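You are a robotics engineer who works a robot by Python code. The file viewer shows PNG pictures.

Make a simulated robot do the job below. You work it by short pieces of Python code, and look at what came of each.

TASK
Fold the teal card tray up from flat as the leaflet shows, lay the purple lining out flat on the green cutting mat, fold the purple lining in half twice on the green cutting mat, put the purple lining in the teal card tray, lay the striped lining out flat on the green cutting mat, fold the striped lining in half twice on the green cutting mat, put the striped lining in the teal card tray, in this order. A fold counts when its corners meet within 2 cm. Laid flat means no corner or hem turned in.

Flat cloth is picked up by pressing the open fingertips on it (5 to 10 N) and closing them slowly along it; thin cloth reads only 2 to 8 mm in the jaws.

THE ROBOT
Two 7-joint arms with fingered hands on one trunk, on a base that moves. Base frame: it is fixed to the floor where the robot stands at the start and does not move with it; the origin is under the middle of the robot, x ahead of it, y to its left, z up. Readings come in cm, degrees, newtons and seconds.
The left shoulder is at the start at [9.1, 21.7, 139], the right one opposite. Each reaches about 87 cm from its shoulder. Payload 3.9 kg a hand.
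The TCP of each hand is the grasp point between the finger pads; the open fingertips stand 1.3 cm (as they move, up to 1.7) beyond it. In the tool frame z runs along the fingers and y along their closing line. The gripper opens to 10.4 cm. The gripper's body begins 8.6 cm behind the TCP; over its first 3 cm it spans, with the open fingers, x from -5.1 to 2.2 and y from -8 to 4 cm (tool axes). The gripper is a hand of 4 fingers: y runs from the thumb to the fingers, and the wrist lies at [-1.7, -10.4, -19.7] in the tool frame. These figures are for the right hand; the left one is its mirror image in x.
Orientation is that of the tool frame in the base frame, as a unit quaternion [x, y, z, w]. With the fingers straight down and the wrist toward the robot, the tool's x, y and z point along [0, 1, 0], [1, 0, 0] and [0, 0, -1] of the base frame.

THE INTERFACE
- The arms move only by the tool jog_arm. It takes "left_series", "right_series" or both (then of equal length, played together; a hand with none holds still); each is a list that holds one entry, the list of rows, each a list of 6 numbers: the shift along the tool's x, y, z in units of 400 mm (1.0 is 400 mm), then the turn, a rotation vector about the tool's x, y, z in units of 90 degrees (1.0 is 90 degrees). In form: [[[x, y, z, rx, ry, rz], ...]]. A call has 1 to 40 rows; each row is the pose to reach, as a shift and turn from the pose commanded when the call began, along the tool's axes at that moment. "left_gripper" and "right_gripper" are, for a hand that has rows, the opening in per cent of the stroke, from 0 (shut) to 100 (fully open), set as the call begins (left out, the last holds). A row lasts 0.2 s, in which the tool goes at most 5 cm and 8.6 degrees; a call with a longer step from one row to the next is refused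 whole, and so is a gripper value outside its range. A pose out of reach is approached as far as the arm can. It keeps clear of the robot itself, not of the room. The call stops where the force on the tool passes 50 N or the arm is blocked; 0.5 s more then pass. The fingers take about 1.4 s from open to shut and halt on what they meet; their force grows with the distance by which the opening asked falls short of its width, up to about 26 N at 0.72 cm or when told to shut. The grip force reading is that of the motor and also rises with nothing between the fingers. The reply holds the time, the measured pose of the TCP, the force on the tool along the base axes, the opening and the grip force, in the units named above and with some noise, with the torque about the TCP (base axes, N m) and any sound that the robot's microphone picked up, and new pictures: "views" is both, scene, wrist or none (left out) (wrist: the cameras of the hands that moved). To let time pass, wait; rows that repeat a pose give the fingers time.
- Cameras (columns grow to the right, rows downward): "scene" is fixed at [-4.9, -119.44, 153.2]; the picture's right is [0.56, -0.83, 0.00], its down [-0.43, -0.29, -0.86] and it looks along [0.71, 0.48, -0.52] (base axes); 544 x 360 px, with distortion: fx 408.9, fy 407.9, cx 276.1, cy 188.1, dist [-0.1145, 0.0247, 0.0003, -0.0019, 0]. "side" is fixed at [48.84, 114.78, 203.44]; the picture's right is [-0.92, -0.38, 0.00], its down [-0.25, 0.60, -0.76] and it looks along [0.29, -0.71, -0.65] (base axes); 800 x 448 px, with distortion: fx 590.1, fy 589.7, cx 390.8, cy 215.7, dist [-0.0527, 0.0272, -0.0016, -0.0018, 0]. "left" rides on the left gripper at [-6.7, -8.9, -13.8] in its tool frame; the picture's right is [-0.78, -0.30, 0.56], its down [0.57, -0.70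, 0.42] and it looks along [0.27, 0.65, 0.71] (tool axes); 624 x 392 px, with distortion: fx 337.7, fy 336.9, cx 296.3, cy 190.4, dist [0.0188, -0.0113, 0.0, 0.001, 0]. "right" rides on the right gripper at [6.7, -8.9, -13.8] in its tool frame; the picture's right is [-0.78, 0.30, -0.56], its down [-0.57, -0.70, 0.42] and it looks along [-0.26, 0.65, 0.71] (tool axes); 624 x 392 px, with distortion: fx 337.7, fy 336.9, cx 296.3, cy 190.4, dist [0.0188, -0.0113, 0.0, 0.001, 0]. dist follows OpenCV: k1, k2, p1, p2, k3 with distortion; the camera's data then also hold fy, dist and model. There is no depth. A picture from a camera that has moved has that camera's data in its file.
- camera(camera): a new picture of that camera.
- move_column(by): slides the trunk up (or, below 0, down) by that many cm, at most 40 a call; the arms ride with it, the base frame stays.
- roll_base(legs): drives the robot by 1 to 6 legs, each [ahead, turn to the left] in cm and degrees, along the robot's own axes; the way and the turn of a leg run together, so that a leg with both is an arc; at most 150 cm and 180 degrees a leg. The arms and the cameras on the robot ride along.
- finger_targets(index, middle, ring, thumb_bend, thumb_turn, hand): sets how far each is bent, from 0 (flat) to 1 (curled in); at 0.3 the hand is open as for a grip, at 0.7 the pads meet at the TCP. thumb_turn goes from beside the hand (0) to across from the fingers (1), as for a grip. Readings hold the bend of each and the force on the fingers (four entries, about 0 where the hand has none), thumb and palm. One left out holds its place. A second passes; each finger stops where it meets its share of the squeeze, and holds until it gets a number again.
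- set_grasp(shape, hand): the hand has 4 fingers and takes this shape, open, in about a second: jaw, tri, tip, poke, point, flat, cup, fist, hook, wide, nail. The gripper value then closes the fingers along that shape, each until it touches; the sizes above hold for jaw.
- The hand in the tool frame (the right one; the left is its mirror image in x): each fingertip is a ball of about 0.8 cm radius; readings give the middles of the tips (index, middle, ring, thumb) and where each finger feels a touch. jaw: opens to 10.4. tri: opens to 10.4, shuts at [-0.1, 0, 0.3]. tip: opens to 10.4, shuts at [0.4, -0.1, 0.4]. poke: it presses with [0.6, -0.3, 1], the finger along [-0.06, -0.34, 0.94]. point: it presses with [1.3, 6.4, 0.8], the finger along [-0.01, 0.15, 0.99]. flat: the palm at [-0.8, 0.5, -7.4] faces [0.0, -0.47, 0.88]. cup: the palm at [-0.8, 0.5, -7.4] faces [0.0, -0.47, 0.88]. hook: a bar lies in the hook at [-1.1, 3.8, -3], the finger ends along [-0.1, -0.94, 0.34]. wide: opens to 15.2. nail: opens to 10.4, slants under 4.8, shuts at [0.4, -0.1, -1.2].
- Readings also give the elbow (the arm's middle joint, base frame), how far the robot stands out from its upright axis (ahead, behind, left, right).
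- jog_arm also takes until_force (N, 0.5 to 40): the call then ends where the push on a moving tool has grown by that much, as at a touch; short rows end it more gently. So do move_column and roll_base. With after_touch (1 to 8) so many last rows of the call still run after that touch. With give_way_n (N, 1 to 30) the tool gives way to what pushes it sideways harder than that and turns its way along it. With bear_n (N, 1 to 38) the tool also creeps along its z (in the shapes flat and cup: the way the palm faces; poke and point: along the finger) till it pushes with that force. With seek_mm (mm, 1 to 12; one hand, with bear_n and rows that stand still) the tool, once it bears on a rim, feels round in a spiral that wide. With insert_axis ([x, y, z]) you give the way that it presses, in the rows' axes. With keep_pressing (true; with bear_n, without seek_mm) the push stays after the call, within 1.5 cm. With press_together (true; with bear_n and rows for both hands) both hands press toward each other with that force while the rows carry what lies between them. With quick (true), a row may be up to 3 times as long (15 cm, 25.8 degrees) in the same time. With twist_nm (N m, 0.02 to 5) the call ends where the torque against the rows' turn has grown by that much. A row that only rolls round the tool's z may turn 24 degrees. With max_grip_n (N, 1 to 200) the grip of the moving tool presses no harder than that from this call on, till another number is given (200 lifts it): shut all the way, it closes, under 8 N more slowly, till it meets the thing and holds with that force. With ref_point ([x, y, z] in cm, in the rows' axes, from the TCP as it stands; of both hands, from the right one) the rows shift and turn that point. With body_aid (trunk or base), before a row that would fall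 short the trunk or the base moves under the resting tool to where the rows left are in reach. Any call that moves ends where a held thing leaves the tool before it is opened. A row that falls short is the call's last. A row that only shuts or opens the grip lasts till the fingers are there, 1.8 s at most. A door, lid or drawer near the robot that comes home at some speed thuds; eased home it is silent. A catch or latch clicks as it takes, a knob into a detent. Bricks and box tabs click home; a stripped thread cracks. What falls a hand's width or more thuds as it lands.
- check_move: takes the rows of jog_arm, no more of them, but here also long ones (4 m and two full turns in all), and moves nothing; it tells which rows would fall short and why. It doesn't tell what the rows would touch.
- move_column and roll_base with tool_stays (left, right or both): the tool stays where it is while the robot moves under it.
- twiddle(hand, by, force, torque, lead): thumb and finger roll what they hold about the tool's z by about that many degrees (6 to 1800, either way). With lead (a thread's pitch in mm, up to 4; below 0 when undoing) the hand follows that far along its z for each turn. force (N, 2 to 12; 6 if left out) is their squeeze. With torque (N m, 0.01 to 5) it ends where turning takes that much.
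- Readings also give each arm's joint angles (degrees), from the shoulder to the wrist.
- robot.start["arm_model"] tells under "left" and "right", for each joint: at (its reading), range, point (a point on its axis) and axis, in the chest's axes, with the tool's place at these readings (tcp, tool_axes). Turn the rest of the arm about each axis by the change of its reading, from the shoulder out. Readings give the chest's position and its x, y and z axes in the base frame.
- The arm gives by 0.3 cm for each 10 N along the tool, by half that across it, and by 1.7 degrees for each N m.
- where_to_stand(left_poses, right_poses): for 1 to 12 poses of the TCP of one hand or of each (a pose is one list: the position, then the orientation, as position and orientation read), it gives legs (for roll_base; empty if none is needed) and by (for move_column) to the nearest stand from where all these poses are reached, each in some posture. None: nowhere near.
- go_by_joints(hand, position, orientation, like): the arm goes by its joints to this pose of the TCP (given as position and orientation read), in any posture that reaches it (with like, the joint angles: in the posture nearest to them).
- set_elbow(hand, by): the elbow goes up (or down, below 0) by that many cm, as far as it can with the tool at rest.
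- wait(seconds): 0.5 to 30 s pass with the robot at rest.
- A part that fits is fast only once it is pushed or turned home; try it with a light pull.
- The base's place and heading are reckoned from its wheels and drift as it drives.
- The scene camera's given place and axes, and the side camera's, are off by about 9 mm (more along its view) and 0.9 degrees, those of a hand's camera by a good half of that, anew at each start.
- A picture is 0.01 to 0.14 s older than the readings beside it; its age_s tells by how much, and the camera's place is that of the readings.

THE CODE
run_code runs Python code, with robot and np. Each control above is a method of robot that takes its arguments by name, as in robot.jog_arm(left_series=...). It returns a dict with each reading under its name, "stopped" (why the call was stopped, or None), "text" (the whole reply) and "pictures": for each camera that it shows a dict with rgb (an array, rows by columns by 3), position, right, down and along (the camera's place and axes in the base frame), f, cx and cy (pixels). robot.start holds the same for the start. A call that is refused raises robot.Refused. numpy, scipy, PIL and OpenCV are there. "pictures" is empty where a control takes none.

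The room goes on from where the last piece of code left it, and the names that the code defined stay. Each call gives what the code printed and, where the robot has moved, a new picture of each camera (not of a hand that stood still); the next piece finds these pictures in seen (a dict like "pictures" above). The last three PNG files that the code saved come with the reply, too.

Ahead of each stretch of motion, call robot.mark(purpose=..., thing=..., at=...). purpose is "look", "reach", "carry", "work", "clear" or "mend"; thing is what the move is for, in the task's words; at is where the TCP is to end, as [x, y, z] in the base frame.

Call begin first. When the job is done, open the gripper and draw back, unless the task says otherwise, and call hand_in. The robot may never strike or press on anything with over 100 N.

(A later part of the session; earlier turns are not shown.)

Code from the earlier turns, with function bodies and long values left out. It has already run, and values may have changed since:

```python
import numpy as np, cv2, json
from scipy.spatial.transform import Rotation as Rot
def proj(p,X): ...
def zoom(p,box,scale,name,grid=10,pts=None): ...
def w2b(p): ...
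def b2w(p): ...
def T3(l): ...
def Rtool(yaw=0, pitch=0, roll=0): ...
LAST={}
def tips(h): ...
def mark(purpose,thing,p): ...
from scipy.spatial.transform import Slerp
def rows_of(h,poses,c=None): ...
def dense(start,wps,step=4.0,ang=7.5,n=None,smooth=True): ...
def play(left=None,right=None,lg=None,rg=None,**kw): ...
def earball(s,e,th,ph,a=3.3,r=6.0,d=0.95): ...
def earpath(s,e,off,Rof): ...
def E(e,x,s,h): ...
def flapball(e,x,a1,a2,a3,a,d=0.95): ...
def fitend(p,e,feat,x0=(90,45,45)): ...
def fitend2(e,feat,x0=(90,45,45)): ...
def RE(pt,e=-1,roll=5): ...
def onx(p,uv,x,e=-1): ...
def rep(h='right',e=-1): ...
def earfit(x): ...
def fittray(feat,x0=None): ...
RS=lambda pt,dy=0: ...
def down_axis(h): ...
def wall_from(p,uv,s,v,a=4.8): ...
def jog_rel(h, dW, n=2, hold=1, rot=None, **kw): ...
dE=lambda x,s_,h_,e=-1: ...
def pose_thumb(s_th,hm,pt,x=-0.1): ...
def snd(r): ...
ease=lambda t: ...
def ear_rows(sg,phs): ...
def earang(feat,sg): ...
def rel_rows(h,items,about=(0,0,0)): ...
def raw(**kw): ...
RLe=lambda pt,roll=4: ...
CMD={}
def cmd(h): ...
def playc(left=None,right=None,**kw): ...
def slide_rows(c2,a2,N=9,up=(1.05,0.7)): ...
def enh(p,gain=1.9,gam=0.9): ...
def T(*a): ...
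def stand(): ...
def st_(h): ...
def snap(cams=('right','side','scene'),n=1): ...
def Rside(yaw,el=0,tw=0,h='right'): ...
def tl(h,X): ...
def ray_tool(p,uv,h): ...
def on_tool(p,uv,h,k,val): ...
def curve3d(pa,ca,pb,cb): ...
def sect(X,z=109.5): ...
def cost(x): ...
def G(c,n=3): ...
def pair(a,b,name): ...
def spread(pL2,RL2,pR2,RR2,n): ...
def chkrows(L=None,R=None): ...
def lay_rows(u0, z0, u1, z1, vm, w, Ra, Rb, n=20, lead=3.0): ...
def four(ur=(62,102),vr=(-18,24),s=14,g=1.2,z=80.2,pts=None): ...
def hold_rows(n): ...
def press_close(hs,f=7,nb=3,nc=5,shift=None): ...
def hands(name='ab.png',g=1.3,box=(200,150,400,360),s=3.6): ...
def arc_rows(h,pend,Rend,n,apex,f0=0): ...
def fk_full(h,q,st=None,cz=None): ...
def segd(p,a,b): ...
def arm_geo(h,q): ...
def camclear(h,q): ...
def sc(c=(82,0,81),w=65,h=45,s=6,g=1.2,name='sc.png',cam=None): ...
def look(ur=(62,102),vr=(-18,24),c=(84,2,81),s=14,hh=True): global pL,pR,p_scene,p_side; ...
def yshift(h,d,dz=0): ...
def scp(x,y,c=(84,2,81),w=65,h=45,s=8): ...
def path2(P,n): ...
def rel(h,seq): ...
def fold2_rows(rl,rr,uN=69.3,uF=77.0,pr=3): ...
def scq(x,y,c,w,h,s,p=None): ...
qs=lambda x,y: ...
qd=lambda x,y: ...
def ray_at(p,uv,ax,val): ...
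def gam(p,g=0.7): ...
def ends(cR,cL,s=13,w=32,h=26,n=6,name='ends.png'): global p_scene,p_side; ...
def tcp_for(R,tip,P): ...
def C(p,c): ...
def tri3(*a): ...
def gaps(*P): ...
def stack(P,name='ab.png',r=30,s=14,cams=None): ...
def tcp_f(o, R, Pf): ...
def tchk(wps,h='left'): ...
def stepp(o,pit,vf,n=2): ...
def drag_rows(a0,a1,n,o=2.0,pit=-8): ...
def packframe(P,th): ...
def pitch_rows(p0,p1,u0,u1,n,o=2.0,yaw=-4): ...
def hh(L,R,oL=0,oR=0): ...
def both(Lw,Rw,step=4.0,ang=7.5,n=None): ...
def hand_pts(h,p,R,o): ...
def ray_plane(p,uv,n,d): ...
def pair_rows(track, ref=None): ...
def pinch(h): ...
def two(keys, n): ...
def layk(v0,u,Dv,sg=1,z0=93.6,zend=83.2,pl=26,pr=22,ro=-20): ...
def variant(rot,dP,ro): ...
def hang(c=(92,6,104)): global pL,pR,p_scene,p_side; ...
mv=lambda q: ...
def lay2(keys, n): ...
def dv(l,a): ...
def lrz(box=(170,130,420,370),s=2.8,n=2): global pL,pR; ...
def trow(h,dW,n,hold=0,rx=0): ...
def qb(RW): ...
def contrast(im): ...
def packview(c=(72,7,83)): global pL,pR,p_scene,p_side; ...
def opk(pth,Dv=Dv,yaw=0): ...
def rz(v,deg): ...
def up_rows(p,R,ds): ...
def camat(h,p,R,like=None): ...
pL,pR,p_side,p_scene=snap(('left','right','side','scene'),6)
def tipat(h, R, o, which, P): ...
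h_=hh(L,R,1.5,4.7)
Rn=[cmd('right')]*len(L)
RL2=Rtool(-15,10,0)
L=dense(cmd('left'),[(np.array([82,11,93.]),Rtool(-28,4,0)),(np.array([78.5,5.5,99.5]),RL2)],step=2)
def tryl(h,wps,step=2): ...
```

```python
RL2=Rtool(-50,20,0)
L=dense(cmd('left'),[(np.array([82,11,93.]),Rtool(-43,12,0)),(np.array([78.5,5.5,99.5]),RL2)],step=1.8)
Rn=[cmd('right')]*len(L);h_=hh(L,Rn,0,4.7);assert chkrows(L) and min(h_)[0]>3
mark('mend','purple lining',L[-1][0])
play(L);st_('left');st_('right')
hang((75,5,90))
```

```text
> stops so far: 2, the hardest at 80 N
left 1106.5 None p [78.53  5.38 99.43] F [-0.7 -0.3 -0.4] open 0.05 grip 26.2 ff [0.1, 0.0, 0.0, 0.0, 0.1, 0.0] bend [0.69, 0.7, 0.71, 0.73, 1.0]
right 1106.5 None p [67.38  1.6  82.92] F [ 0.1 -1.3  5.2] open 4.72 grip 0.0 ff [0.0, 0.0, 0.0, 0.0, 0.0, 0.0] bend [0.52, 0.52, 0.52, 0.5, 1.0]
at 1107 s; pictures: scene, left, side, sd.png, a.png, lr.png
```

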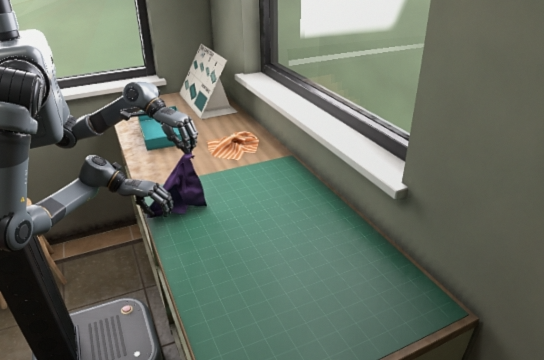

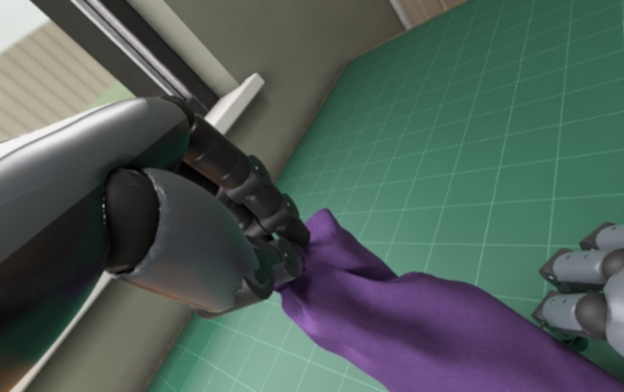

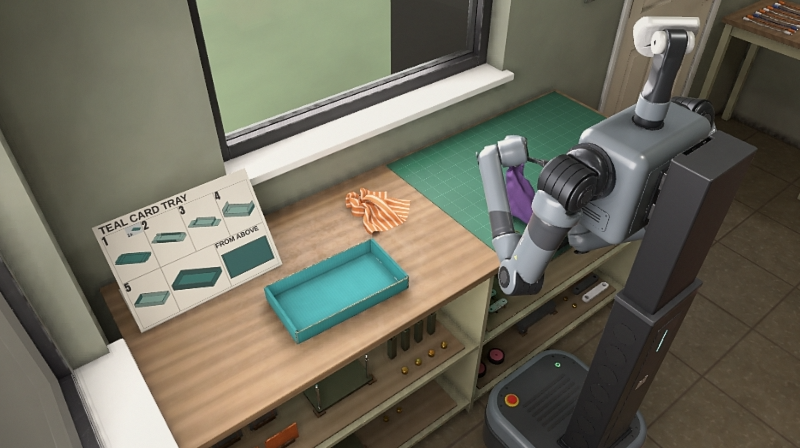

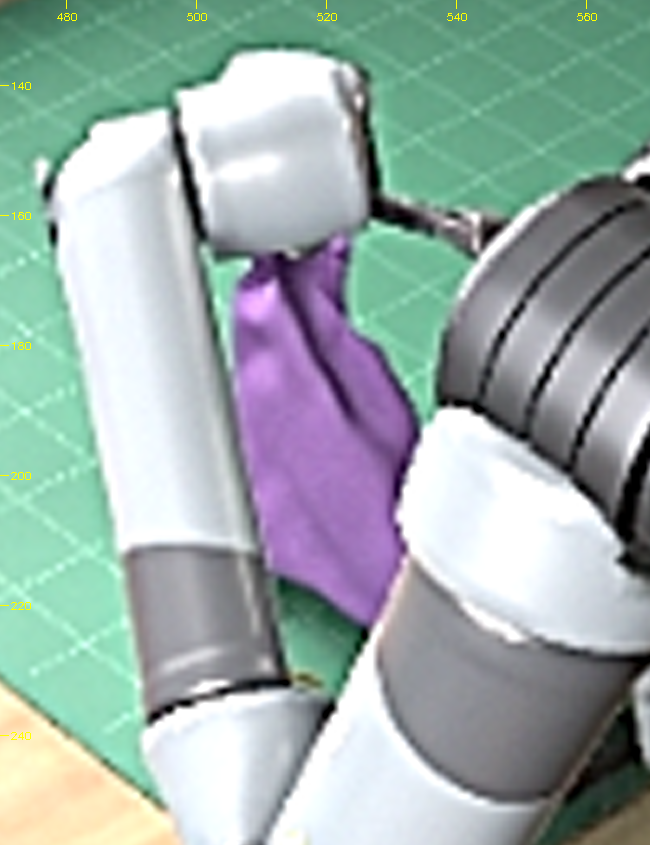

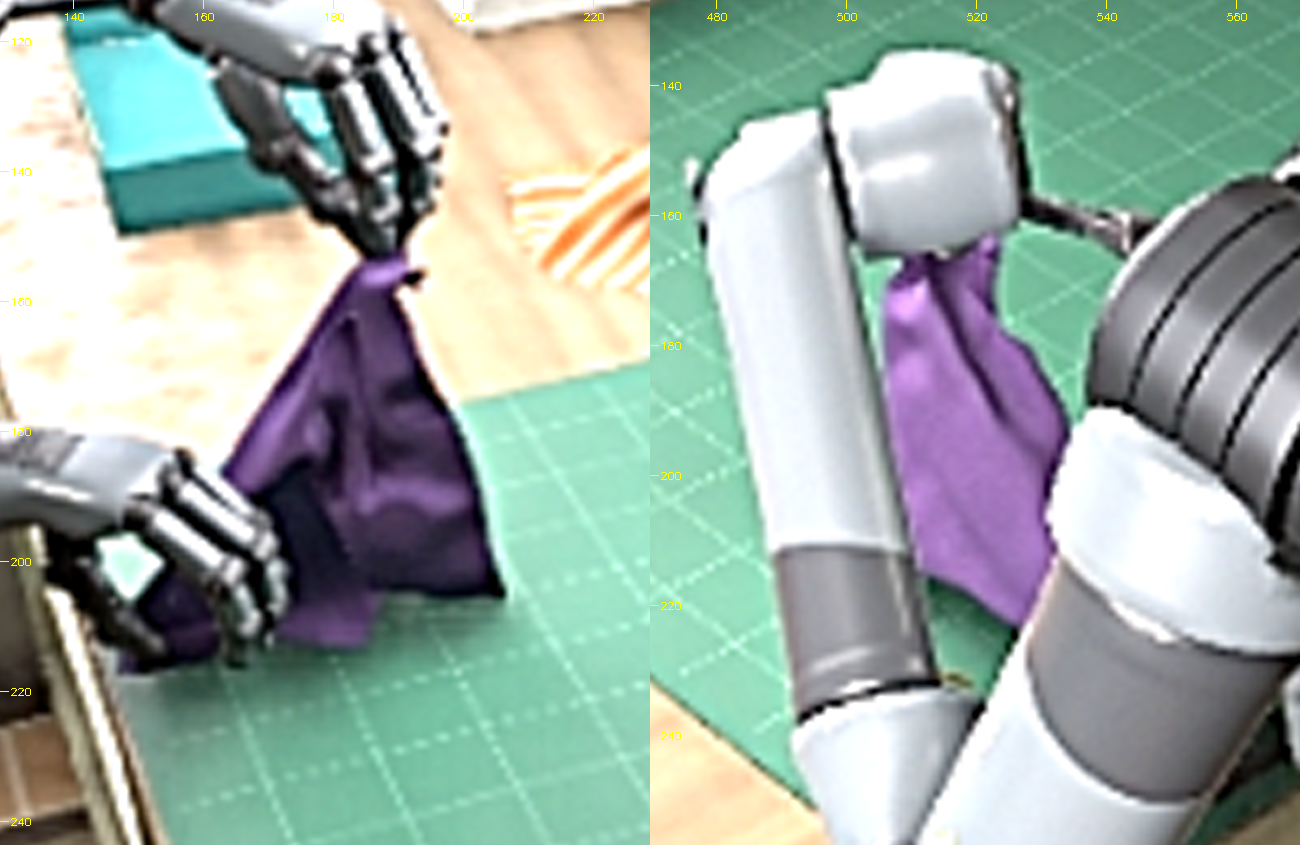

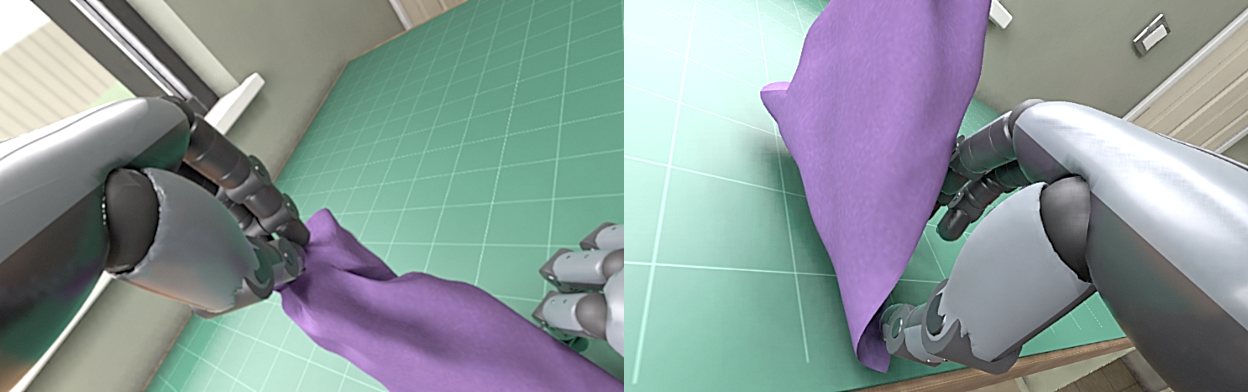

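```python
p_scene=G('scene',12)
zoom(gam(enh(p_scene,1.3),.55),(145,148,215,220),15,'s.png',5)
zoom(gam(enh(pR,1.3),.75),(100,0,400,392),3,'r.png',20)
print(T((p_scene,(206,205)),(pR,(138,90))))
print(ray_at(p_scene,(206,205),2,80.3),ray_at(p_scene,(186,204),2,80.5),ray_at(p_scene,(185,212),2,80.3))
for z in (80.3,82,84): print(ray_at(pR,(138,90),2,z),proj(p_scene,w2b(ray_at(pR,(138,90),2,z))),proj(p_side,w2b(ray_at(pR,(138,90),2,z))))
for z in (80.3,82,84): print(ray_at(p_scene,(206,205),2,z),proj(pR,w2b(ray_at(p_scene,(206,205),2,z))),proj(p_side,w2b(ray_at(p_scene,(206,205),2,z))))
```

```text
(array([83.6,  6.6, 78.2]), array([[ 1.3, -4. ],
       [ 2.3, 19.3]]))
[81.8  1.4 80.3] [76.   4.5 80.5] [74.6  0.6 80.3]
[82.5  7.7 80.3] [[202.40050612 195.04026519]] [[493.05354724 206.9872265 ]]
[79.3  8.6 82. ] [[191.77896629 191.70669736]] [[498.72648288 209.05687153]]
[75.5  9.7 84. ] [[178.91187719 187.67176853]] [[505.65584159 211.69830584]]
[81.8  1.4 80.3] [[217.96180446 127.2518896 ]] [[508.0631007 200.622431 ]]
[81.1 -1.1 82. ] [[256.39893412 127.45590063]] [[515.52277403 194.77729396]]
[80.4 -4.  84. ] [[298.85551205 126.60792707]] [[523.96248766 187.74113987]]
at 1107 s; pictures: s.png, r.png
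```

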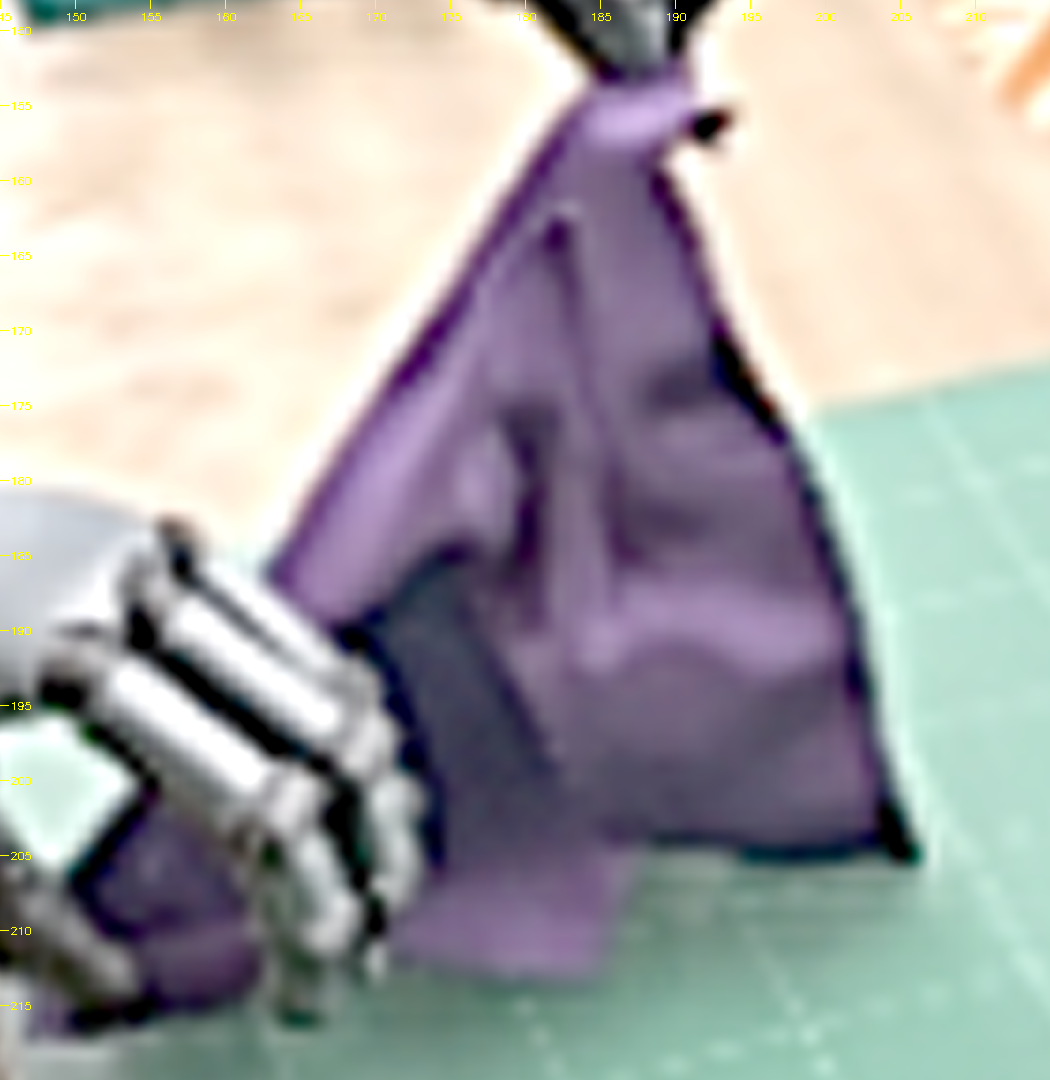

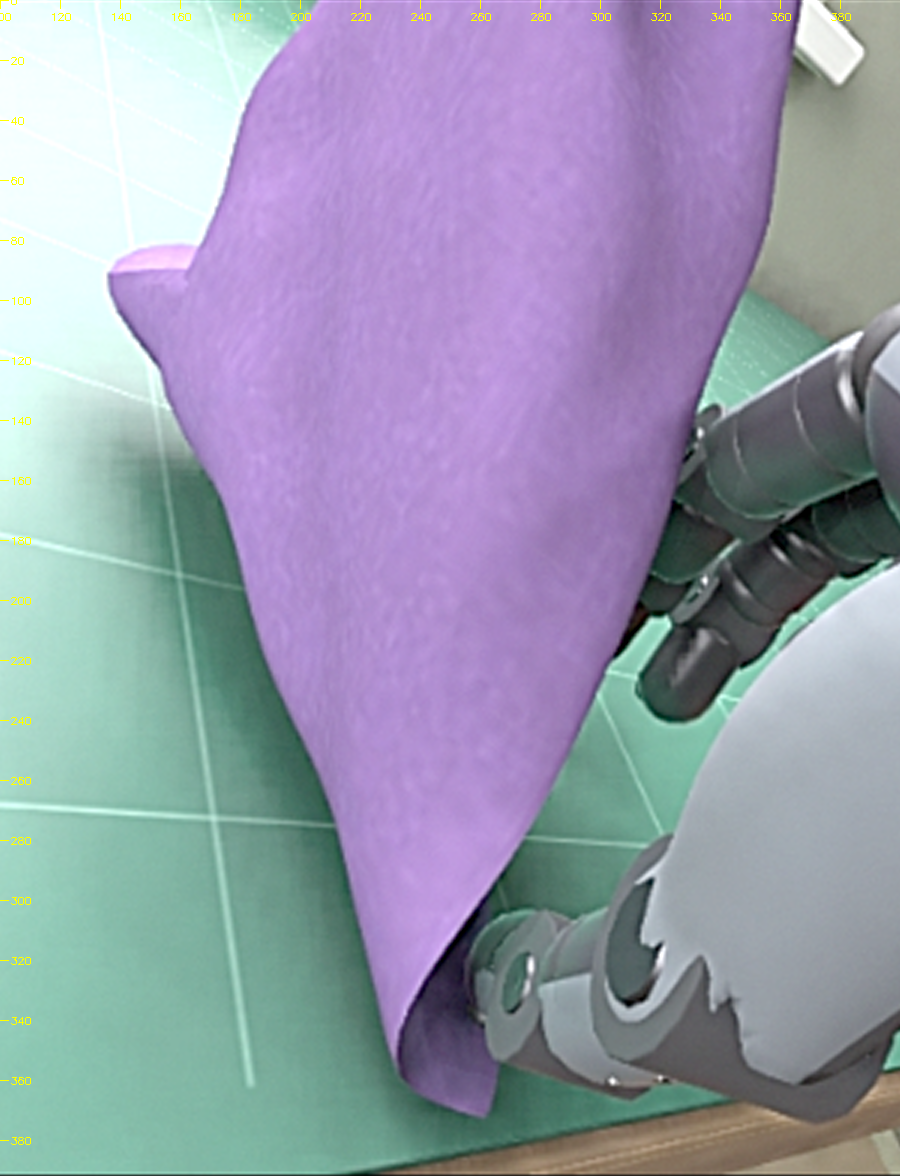

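```python
CMD['right']=None;b,Rb=cmd('right')
RC=Rtool(60,0,42);print(np.round(RC.as_matrix(),2))
Cg=np.array([80.4,1.5,85.6]);pre=Cg-RC.apply([0,0,7.5]);print(pre)
Rw=[(b+[-0.3,-0.6,2],Rb),(np.array([70,-5,88.]),Rtool(-15,15,10)),(np.array([79,-8,90.5]),Rtool(30,5,30)),(pre+[1,-1,0.5],RC)]
a,Ra=cmd('left')
L,R=both([(a+[0,0,0.1],Ra),(a+[0,0,3.5],Ra)],Rw,step=3)
h_=hh(L,R,0,5.5);print(len(L),min(h_));assert chkrows(L,R) and min(h_)[0]>3
mark('mend','purple lining',R[-1][0])
play(L,R,None,55);st_('left');st_('right')
hang((78,3,90))
```

```text
[[-0.64  0.5  -0.58]
 [ 0.37  0.87  0.33]
 [ 0.67 -0.   -0.74]]
[84.74613078 -1.00923977 91.17358619]
16 (8.0, 38, 39)
  > stops so far: 2, the hardest at 80 N
left 1111.5 None p [ 78.67   5.45 102.9 ] F [-1.  -0.1  0.2] open 0.04 grip 26.2 ff [0.0, 0.1, 0.0, 0.0, 0.0, 0.0] bend [0.69, 0.7, 0.71, 0.73, 1.0]
right 1111.5 None p [85.77 -1.92 91.27] F [ 0.2 -0.3  0.6] open 5.73 grip 0.0 ff [0.1, 0.0, 0.0, 0.0, 0.1, 0.0] bend [0.49, 0.48, 0.48, 0.48, 1.0]
at 1114 s; pictures: scene, right, left, side, sd.png, a.png, lr.png
```

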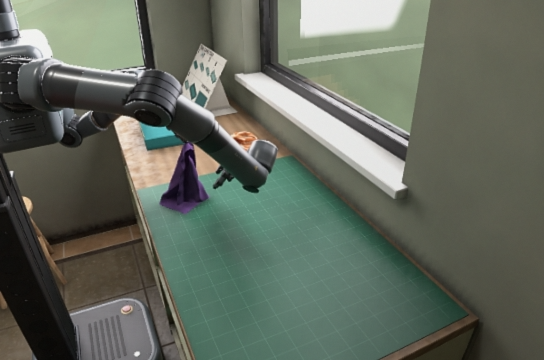

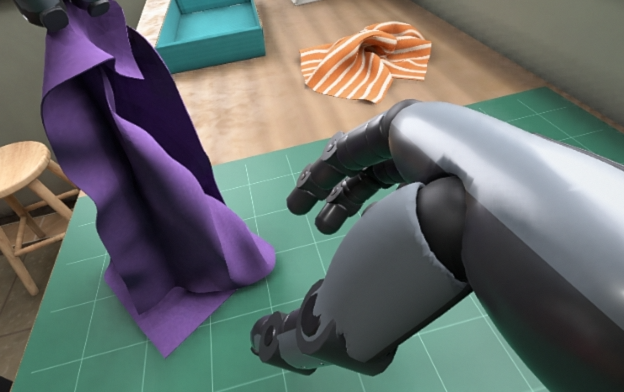

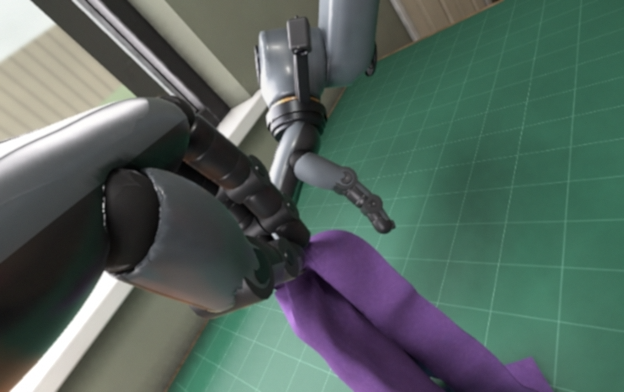

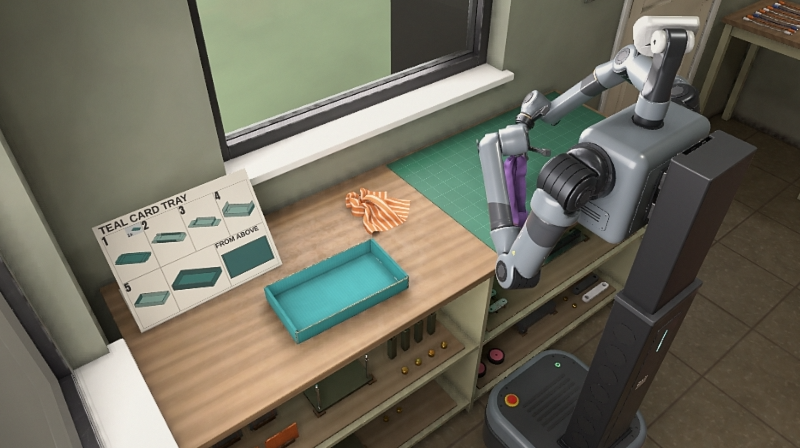

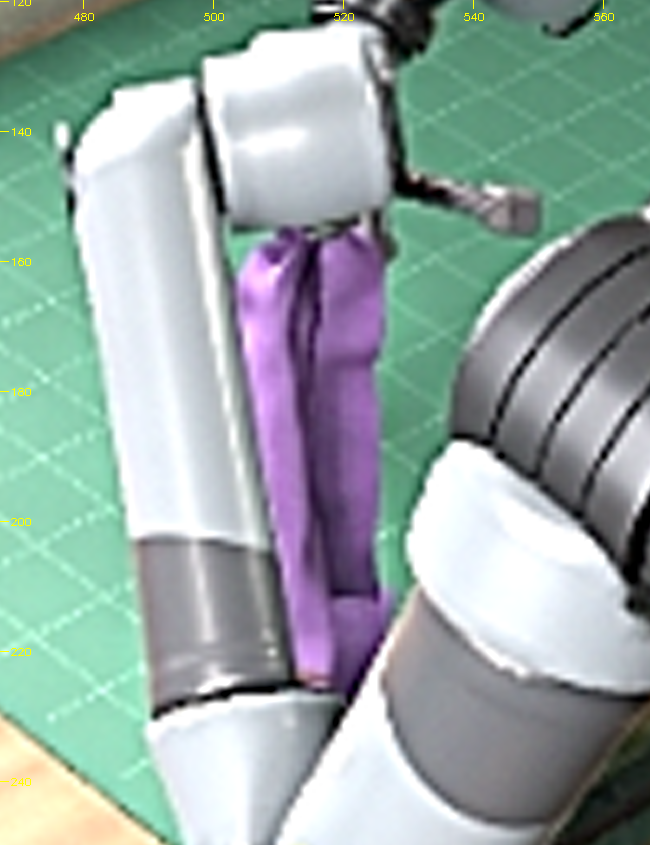

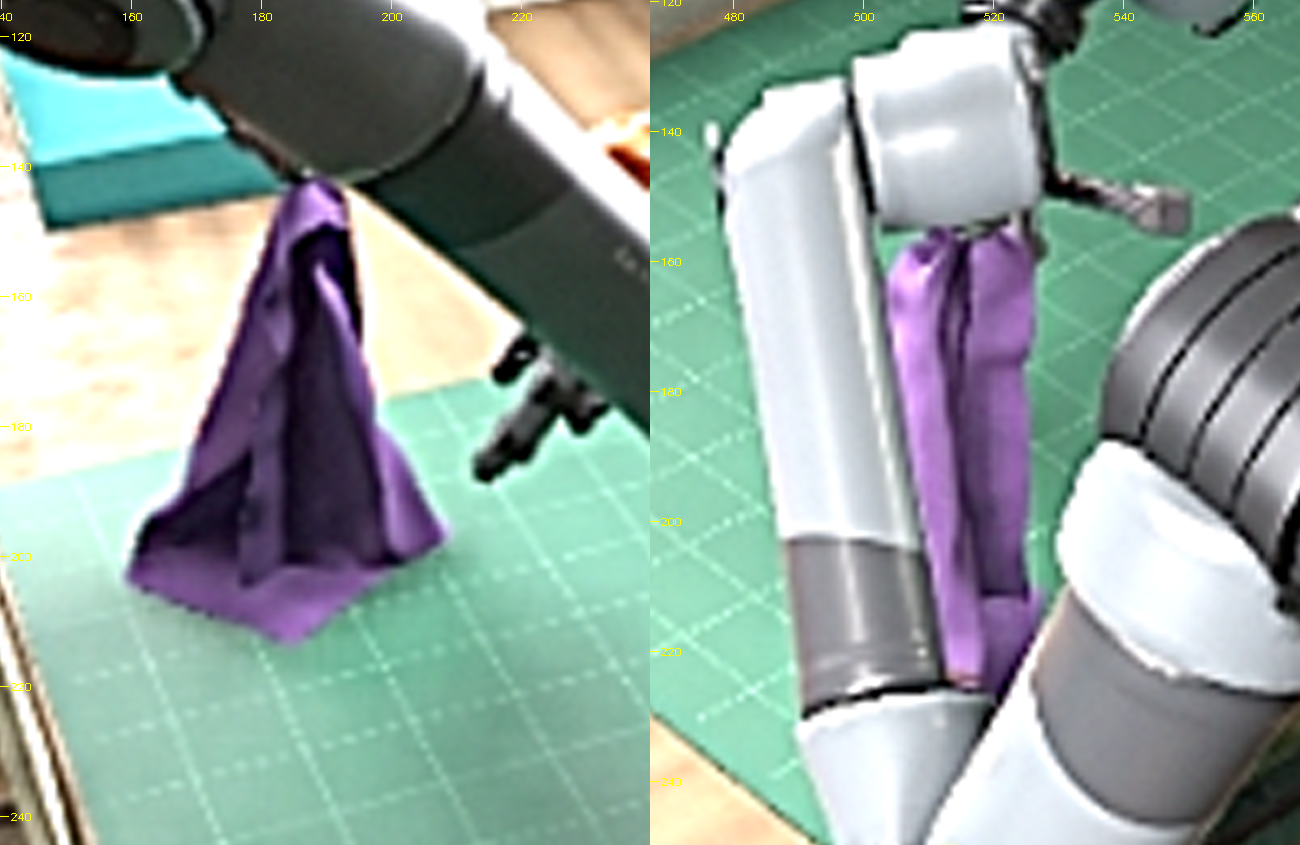

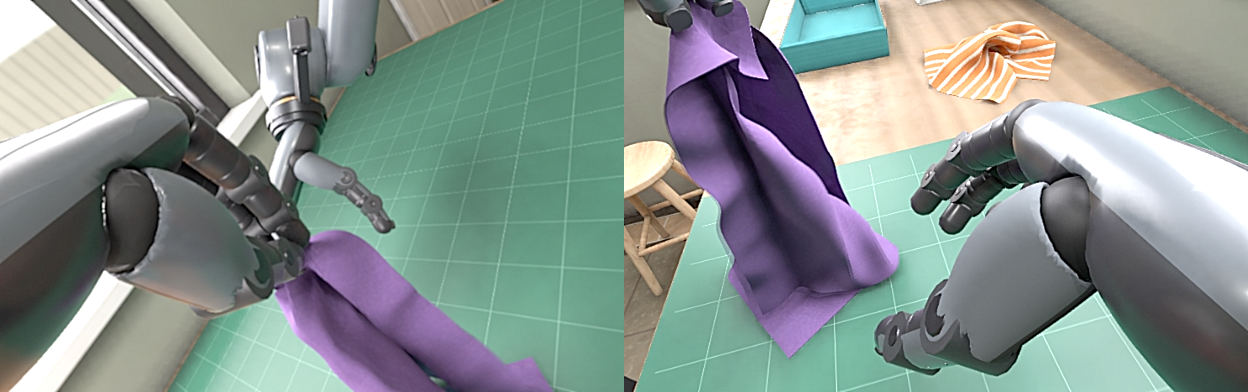

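```python
pR=G('right',6);p_scene=G('scene',10)
zoom(gam(enh(pR,1.3),.55),(20,0,300,380),3.6,'r.png',20)
zoom(gam(enh(p_scene,1.3),.55),(150,138,220,220),14,'s.png',5)
```

```text
at 1114 s; pictures: r.png, s.png
```

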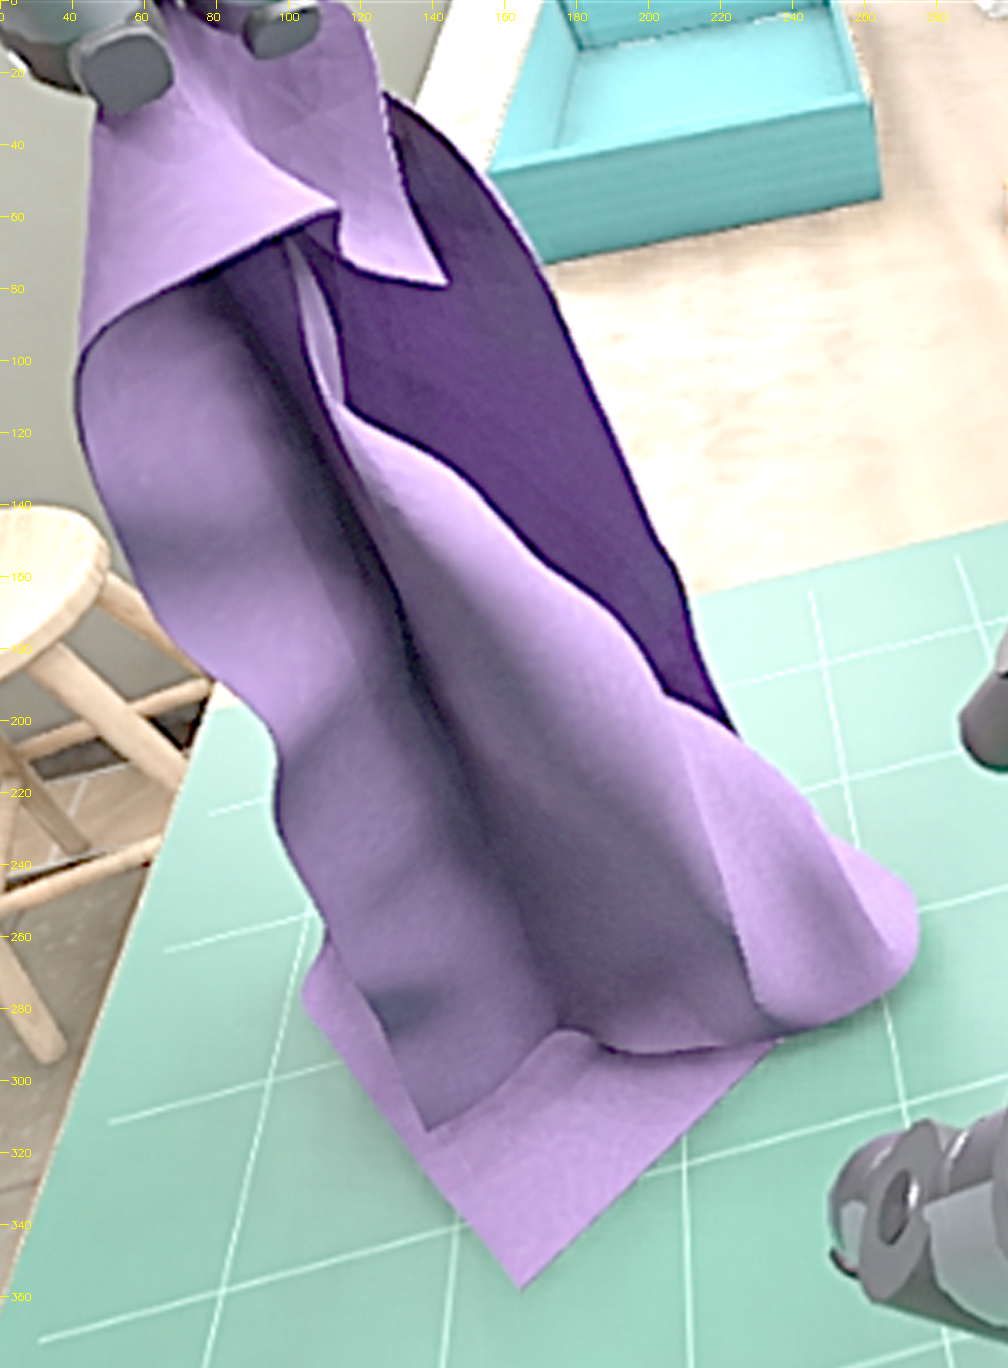

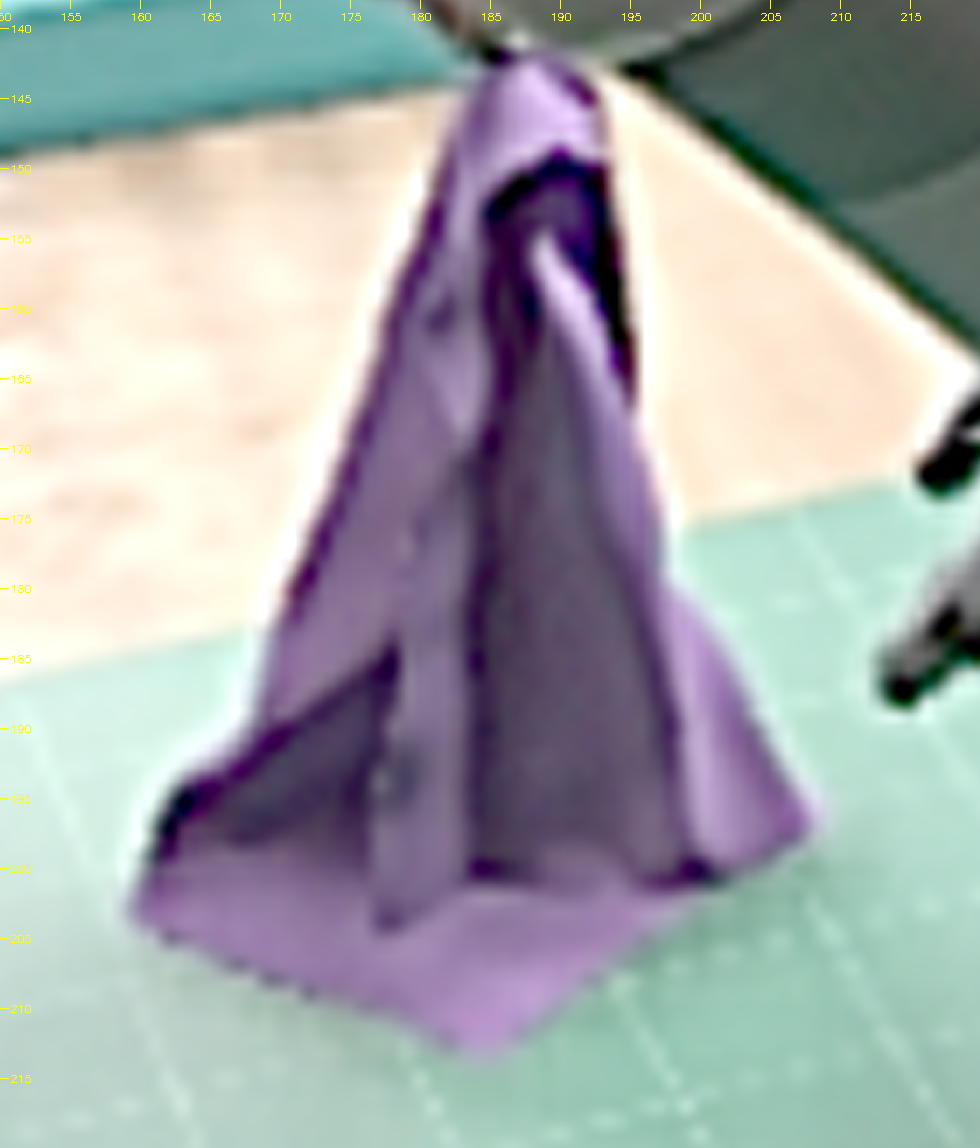

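```python
for n_,a_,b_ in [('C',(177.3,204.7),(139,314)),('valley',(183.3,200.3),(177,286)),('hem1',(176.5,194),(119,270)),('hem2',(183,170),(80,189)),('B',(184.8,213.5),(165,358)),('loop',(208,197),(275,255)),('Dtip',(193.5,156),(145,79))]:
    P_,r_=T((p_scene,a_),(pR,b_));print(n_,P_,r_.ravel())
print(np.round(b2w(np.array(pR['position'])),1))
```

```text
C [73.1  3.  81.9] [ 0.3  0.2 -1.1 -0.7]
valley [75.7  5.1 81.5] [ 0.8  0.5 -2.9 -1.9]
hem1 [73.3  4.5 85.4] [-0.8 -0.8  3.6  3.3]
hem2 [76.1  2.6 94.6] [-0.8 -1.7  6.2  9.5]
B [74.5 -0.1 80.1] [ 0.4  0.2 -1.7 -0.9]
loop [84.3  6.9 79.4] [ 0.5  0.1 -1.6 -0.6]
Dtip [80.5  4.8 97.9] [-0.2 -3.6  3.9 22.8]
[ 85.2 -12.  106. ]
at 1114 s; pictures: none, as the robot has not moved
```

```python
RC=Rtool(-48,0,38);ap=RC.apply([0,0,1]);print(np.round(ap,2))
Cg=np.array([73.2,3.3,83.9])+1.5*np.array([0.76,0.65,0]);pre=Cg-6*ap;print(Cg,pre)
Rw=[(np.array([80,-6,90.]),Rtool(15,0,38)),(np.array([73,-4,89.5]),Rtool(-28,0,38)),(pre,RC)]
R=dense(cmd('right'),Rw,step=3);Ln=[cmd('left')]*len(R)
h_=hh(Ln,R,0,5);print(len(R),min(h_));assert chkrows(None,R+dense((pre,RC),[(Cg,RC)])) and min(h_)[0]>3
mark('mend','purple lining',Cg)
play(None,R,None,42);st_('right');print(np.round(tips('right'),1))
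hang((75,3,88))
```

```text
[ 0.46  0.41 -0.79]
[74.34   4.275 83.9  ] [71.59484616  1.80325238 88.62806452]
15 (3.8, 38, 39)
  > stops so far: 2, the hardest at 80 N
right 1117.5 None p [71.76  1.49 88.64] F [-0.  -0.6  0.2] open 4.32 grip 0.1 ff [0.0, 0.0, 0.0, 0.1, 0.0, 0.1] bend [0.54, 0.54, 0.53, 0.54, 1.0]
[[74.4 -0.1 88.9]
 [73.2 -1.2 87.6]
 [72.  -2.4 86.7]
 [69.9  3.8 88.4]]
at 1118 s; pictures: scene, right, side, sd.png, a.png, lr.png
```

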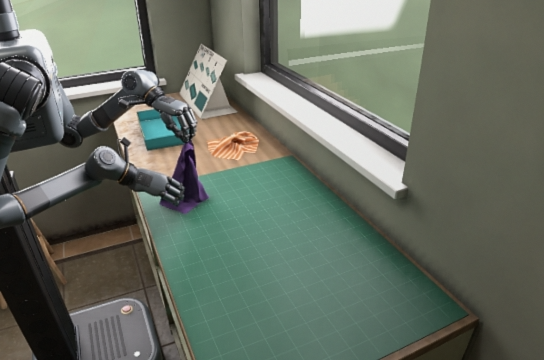

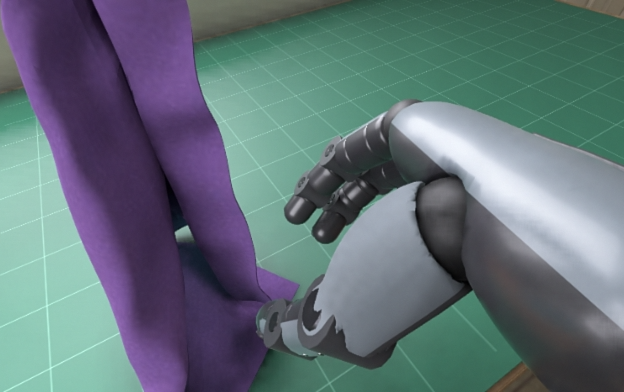

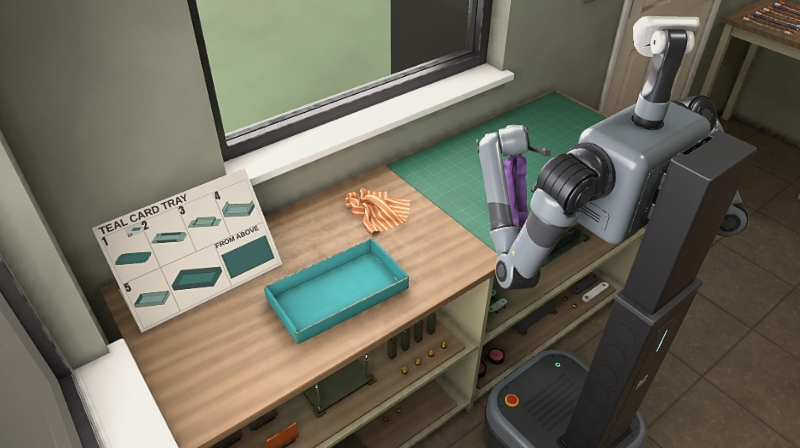

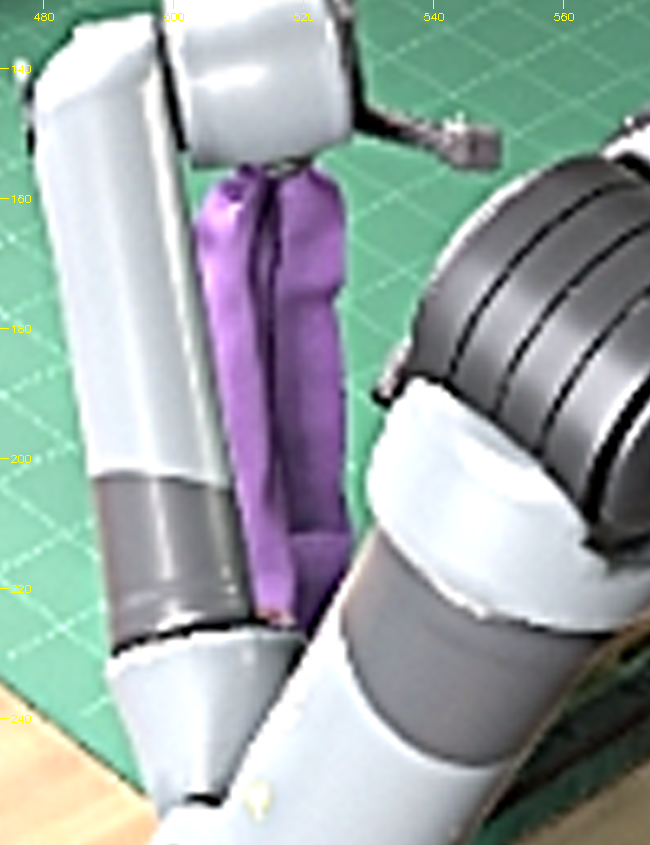

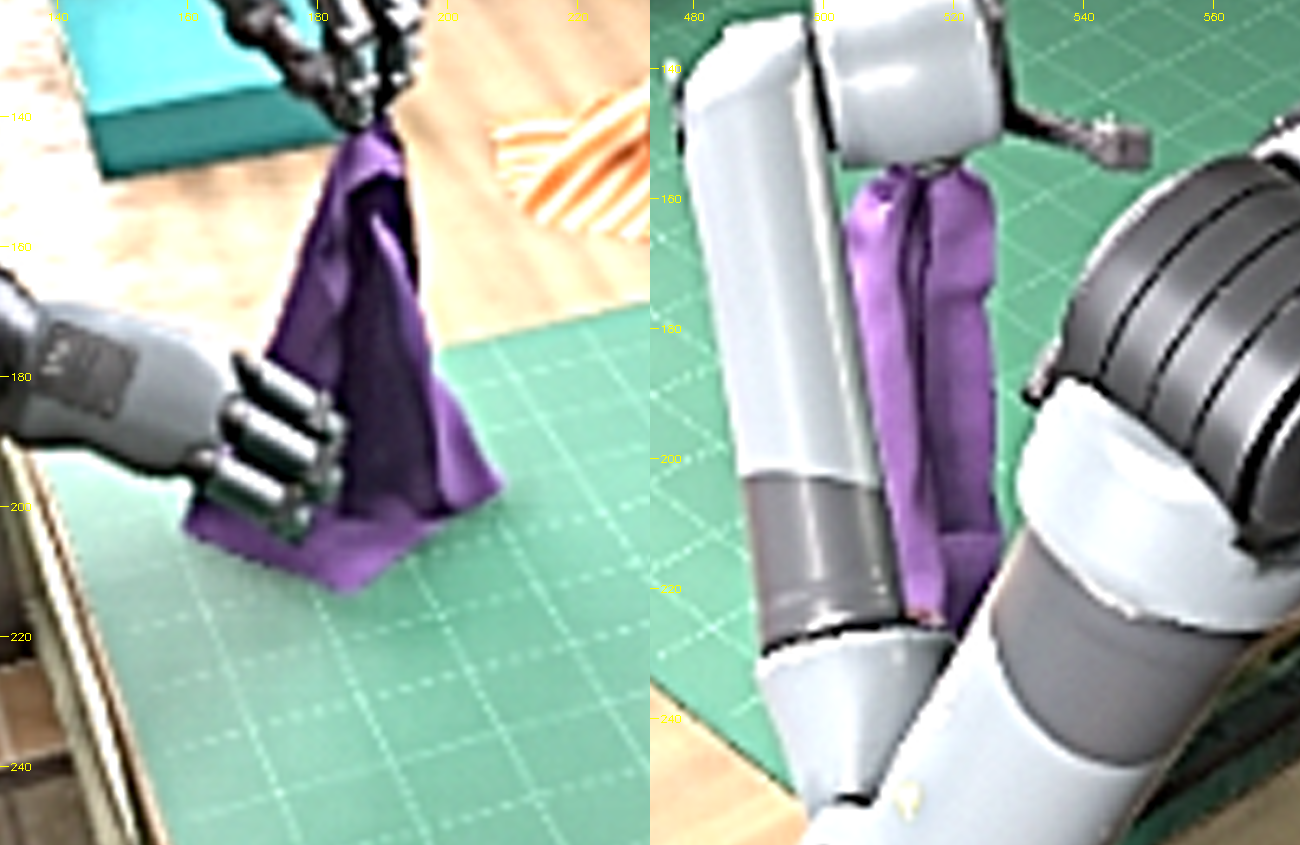

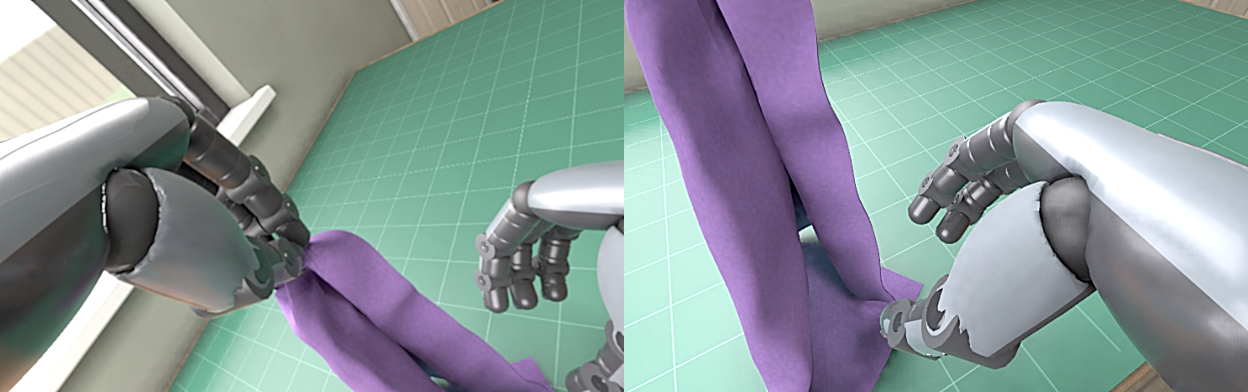

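```python
print(proj(pR,w2b(np.array([73.1,3.0,81.9]))),proj(pR,w2b(Cg)),proj(pR,w2b(np.array([73.3,4.5,85.4]))))
R=dense(cmd('right'),[(Cg,RC)],step=1.3)
play(None,R);st_('right')
lrz((150,130,400,380),3)
```

```text
[[275.4657226  307.43050826]] [[245.96951721 287.92861171]] [[246.0671471  291.41472279]]
  > stops so far: 2, the hardest at 80 N
right 1119.7 None p [73.98  4.45 83.96] F [ 0.1 -0.8  0. ] open 4.32 grip 0.0 ff [0.1, 0.0, 0.1, 0.1, 0.1, 0.0] bend [0.54, 0.54, 0.53, 0.54, 1.0]
at 1120 s; pictures: scene, right, side, lr.png
```

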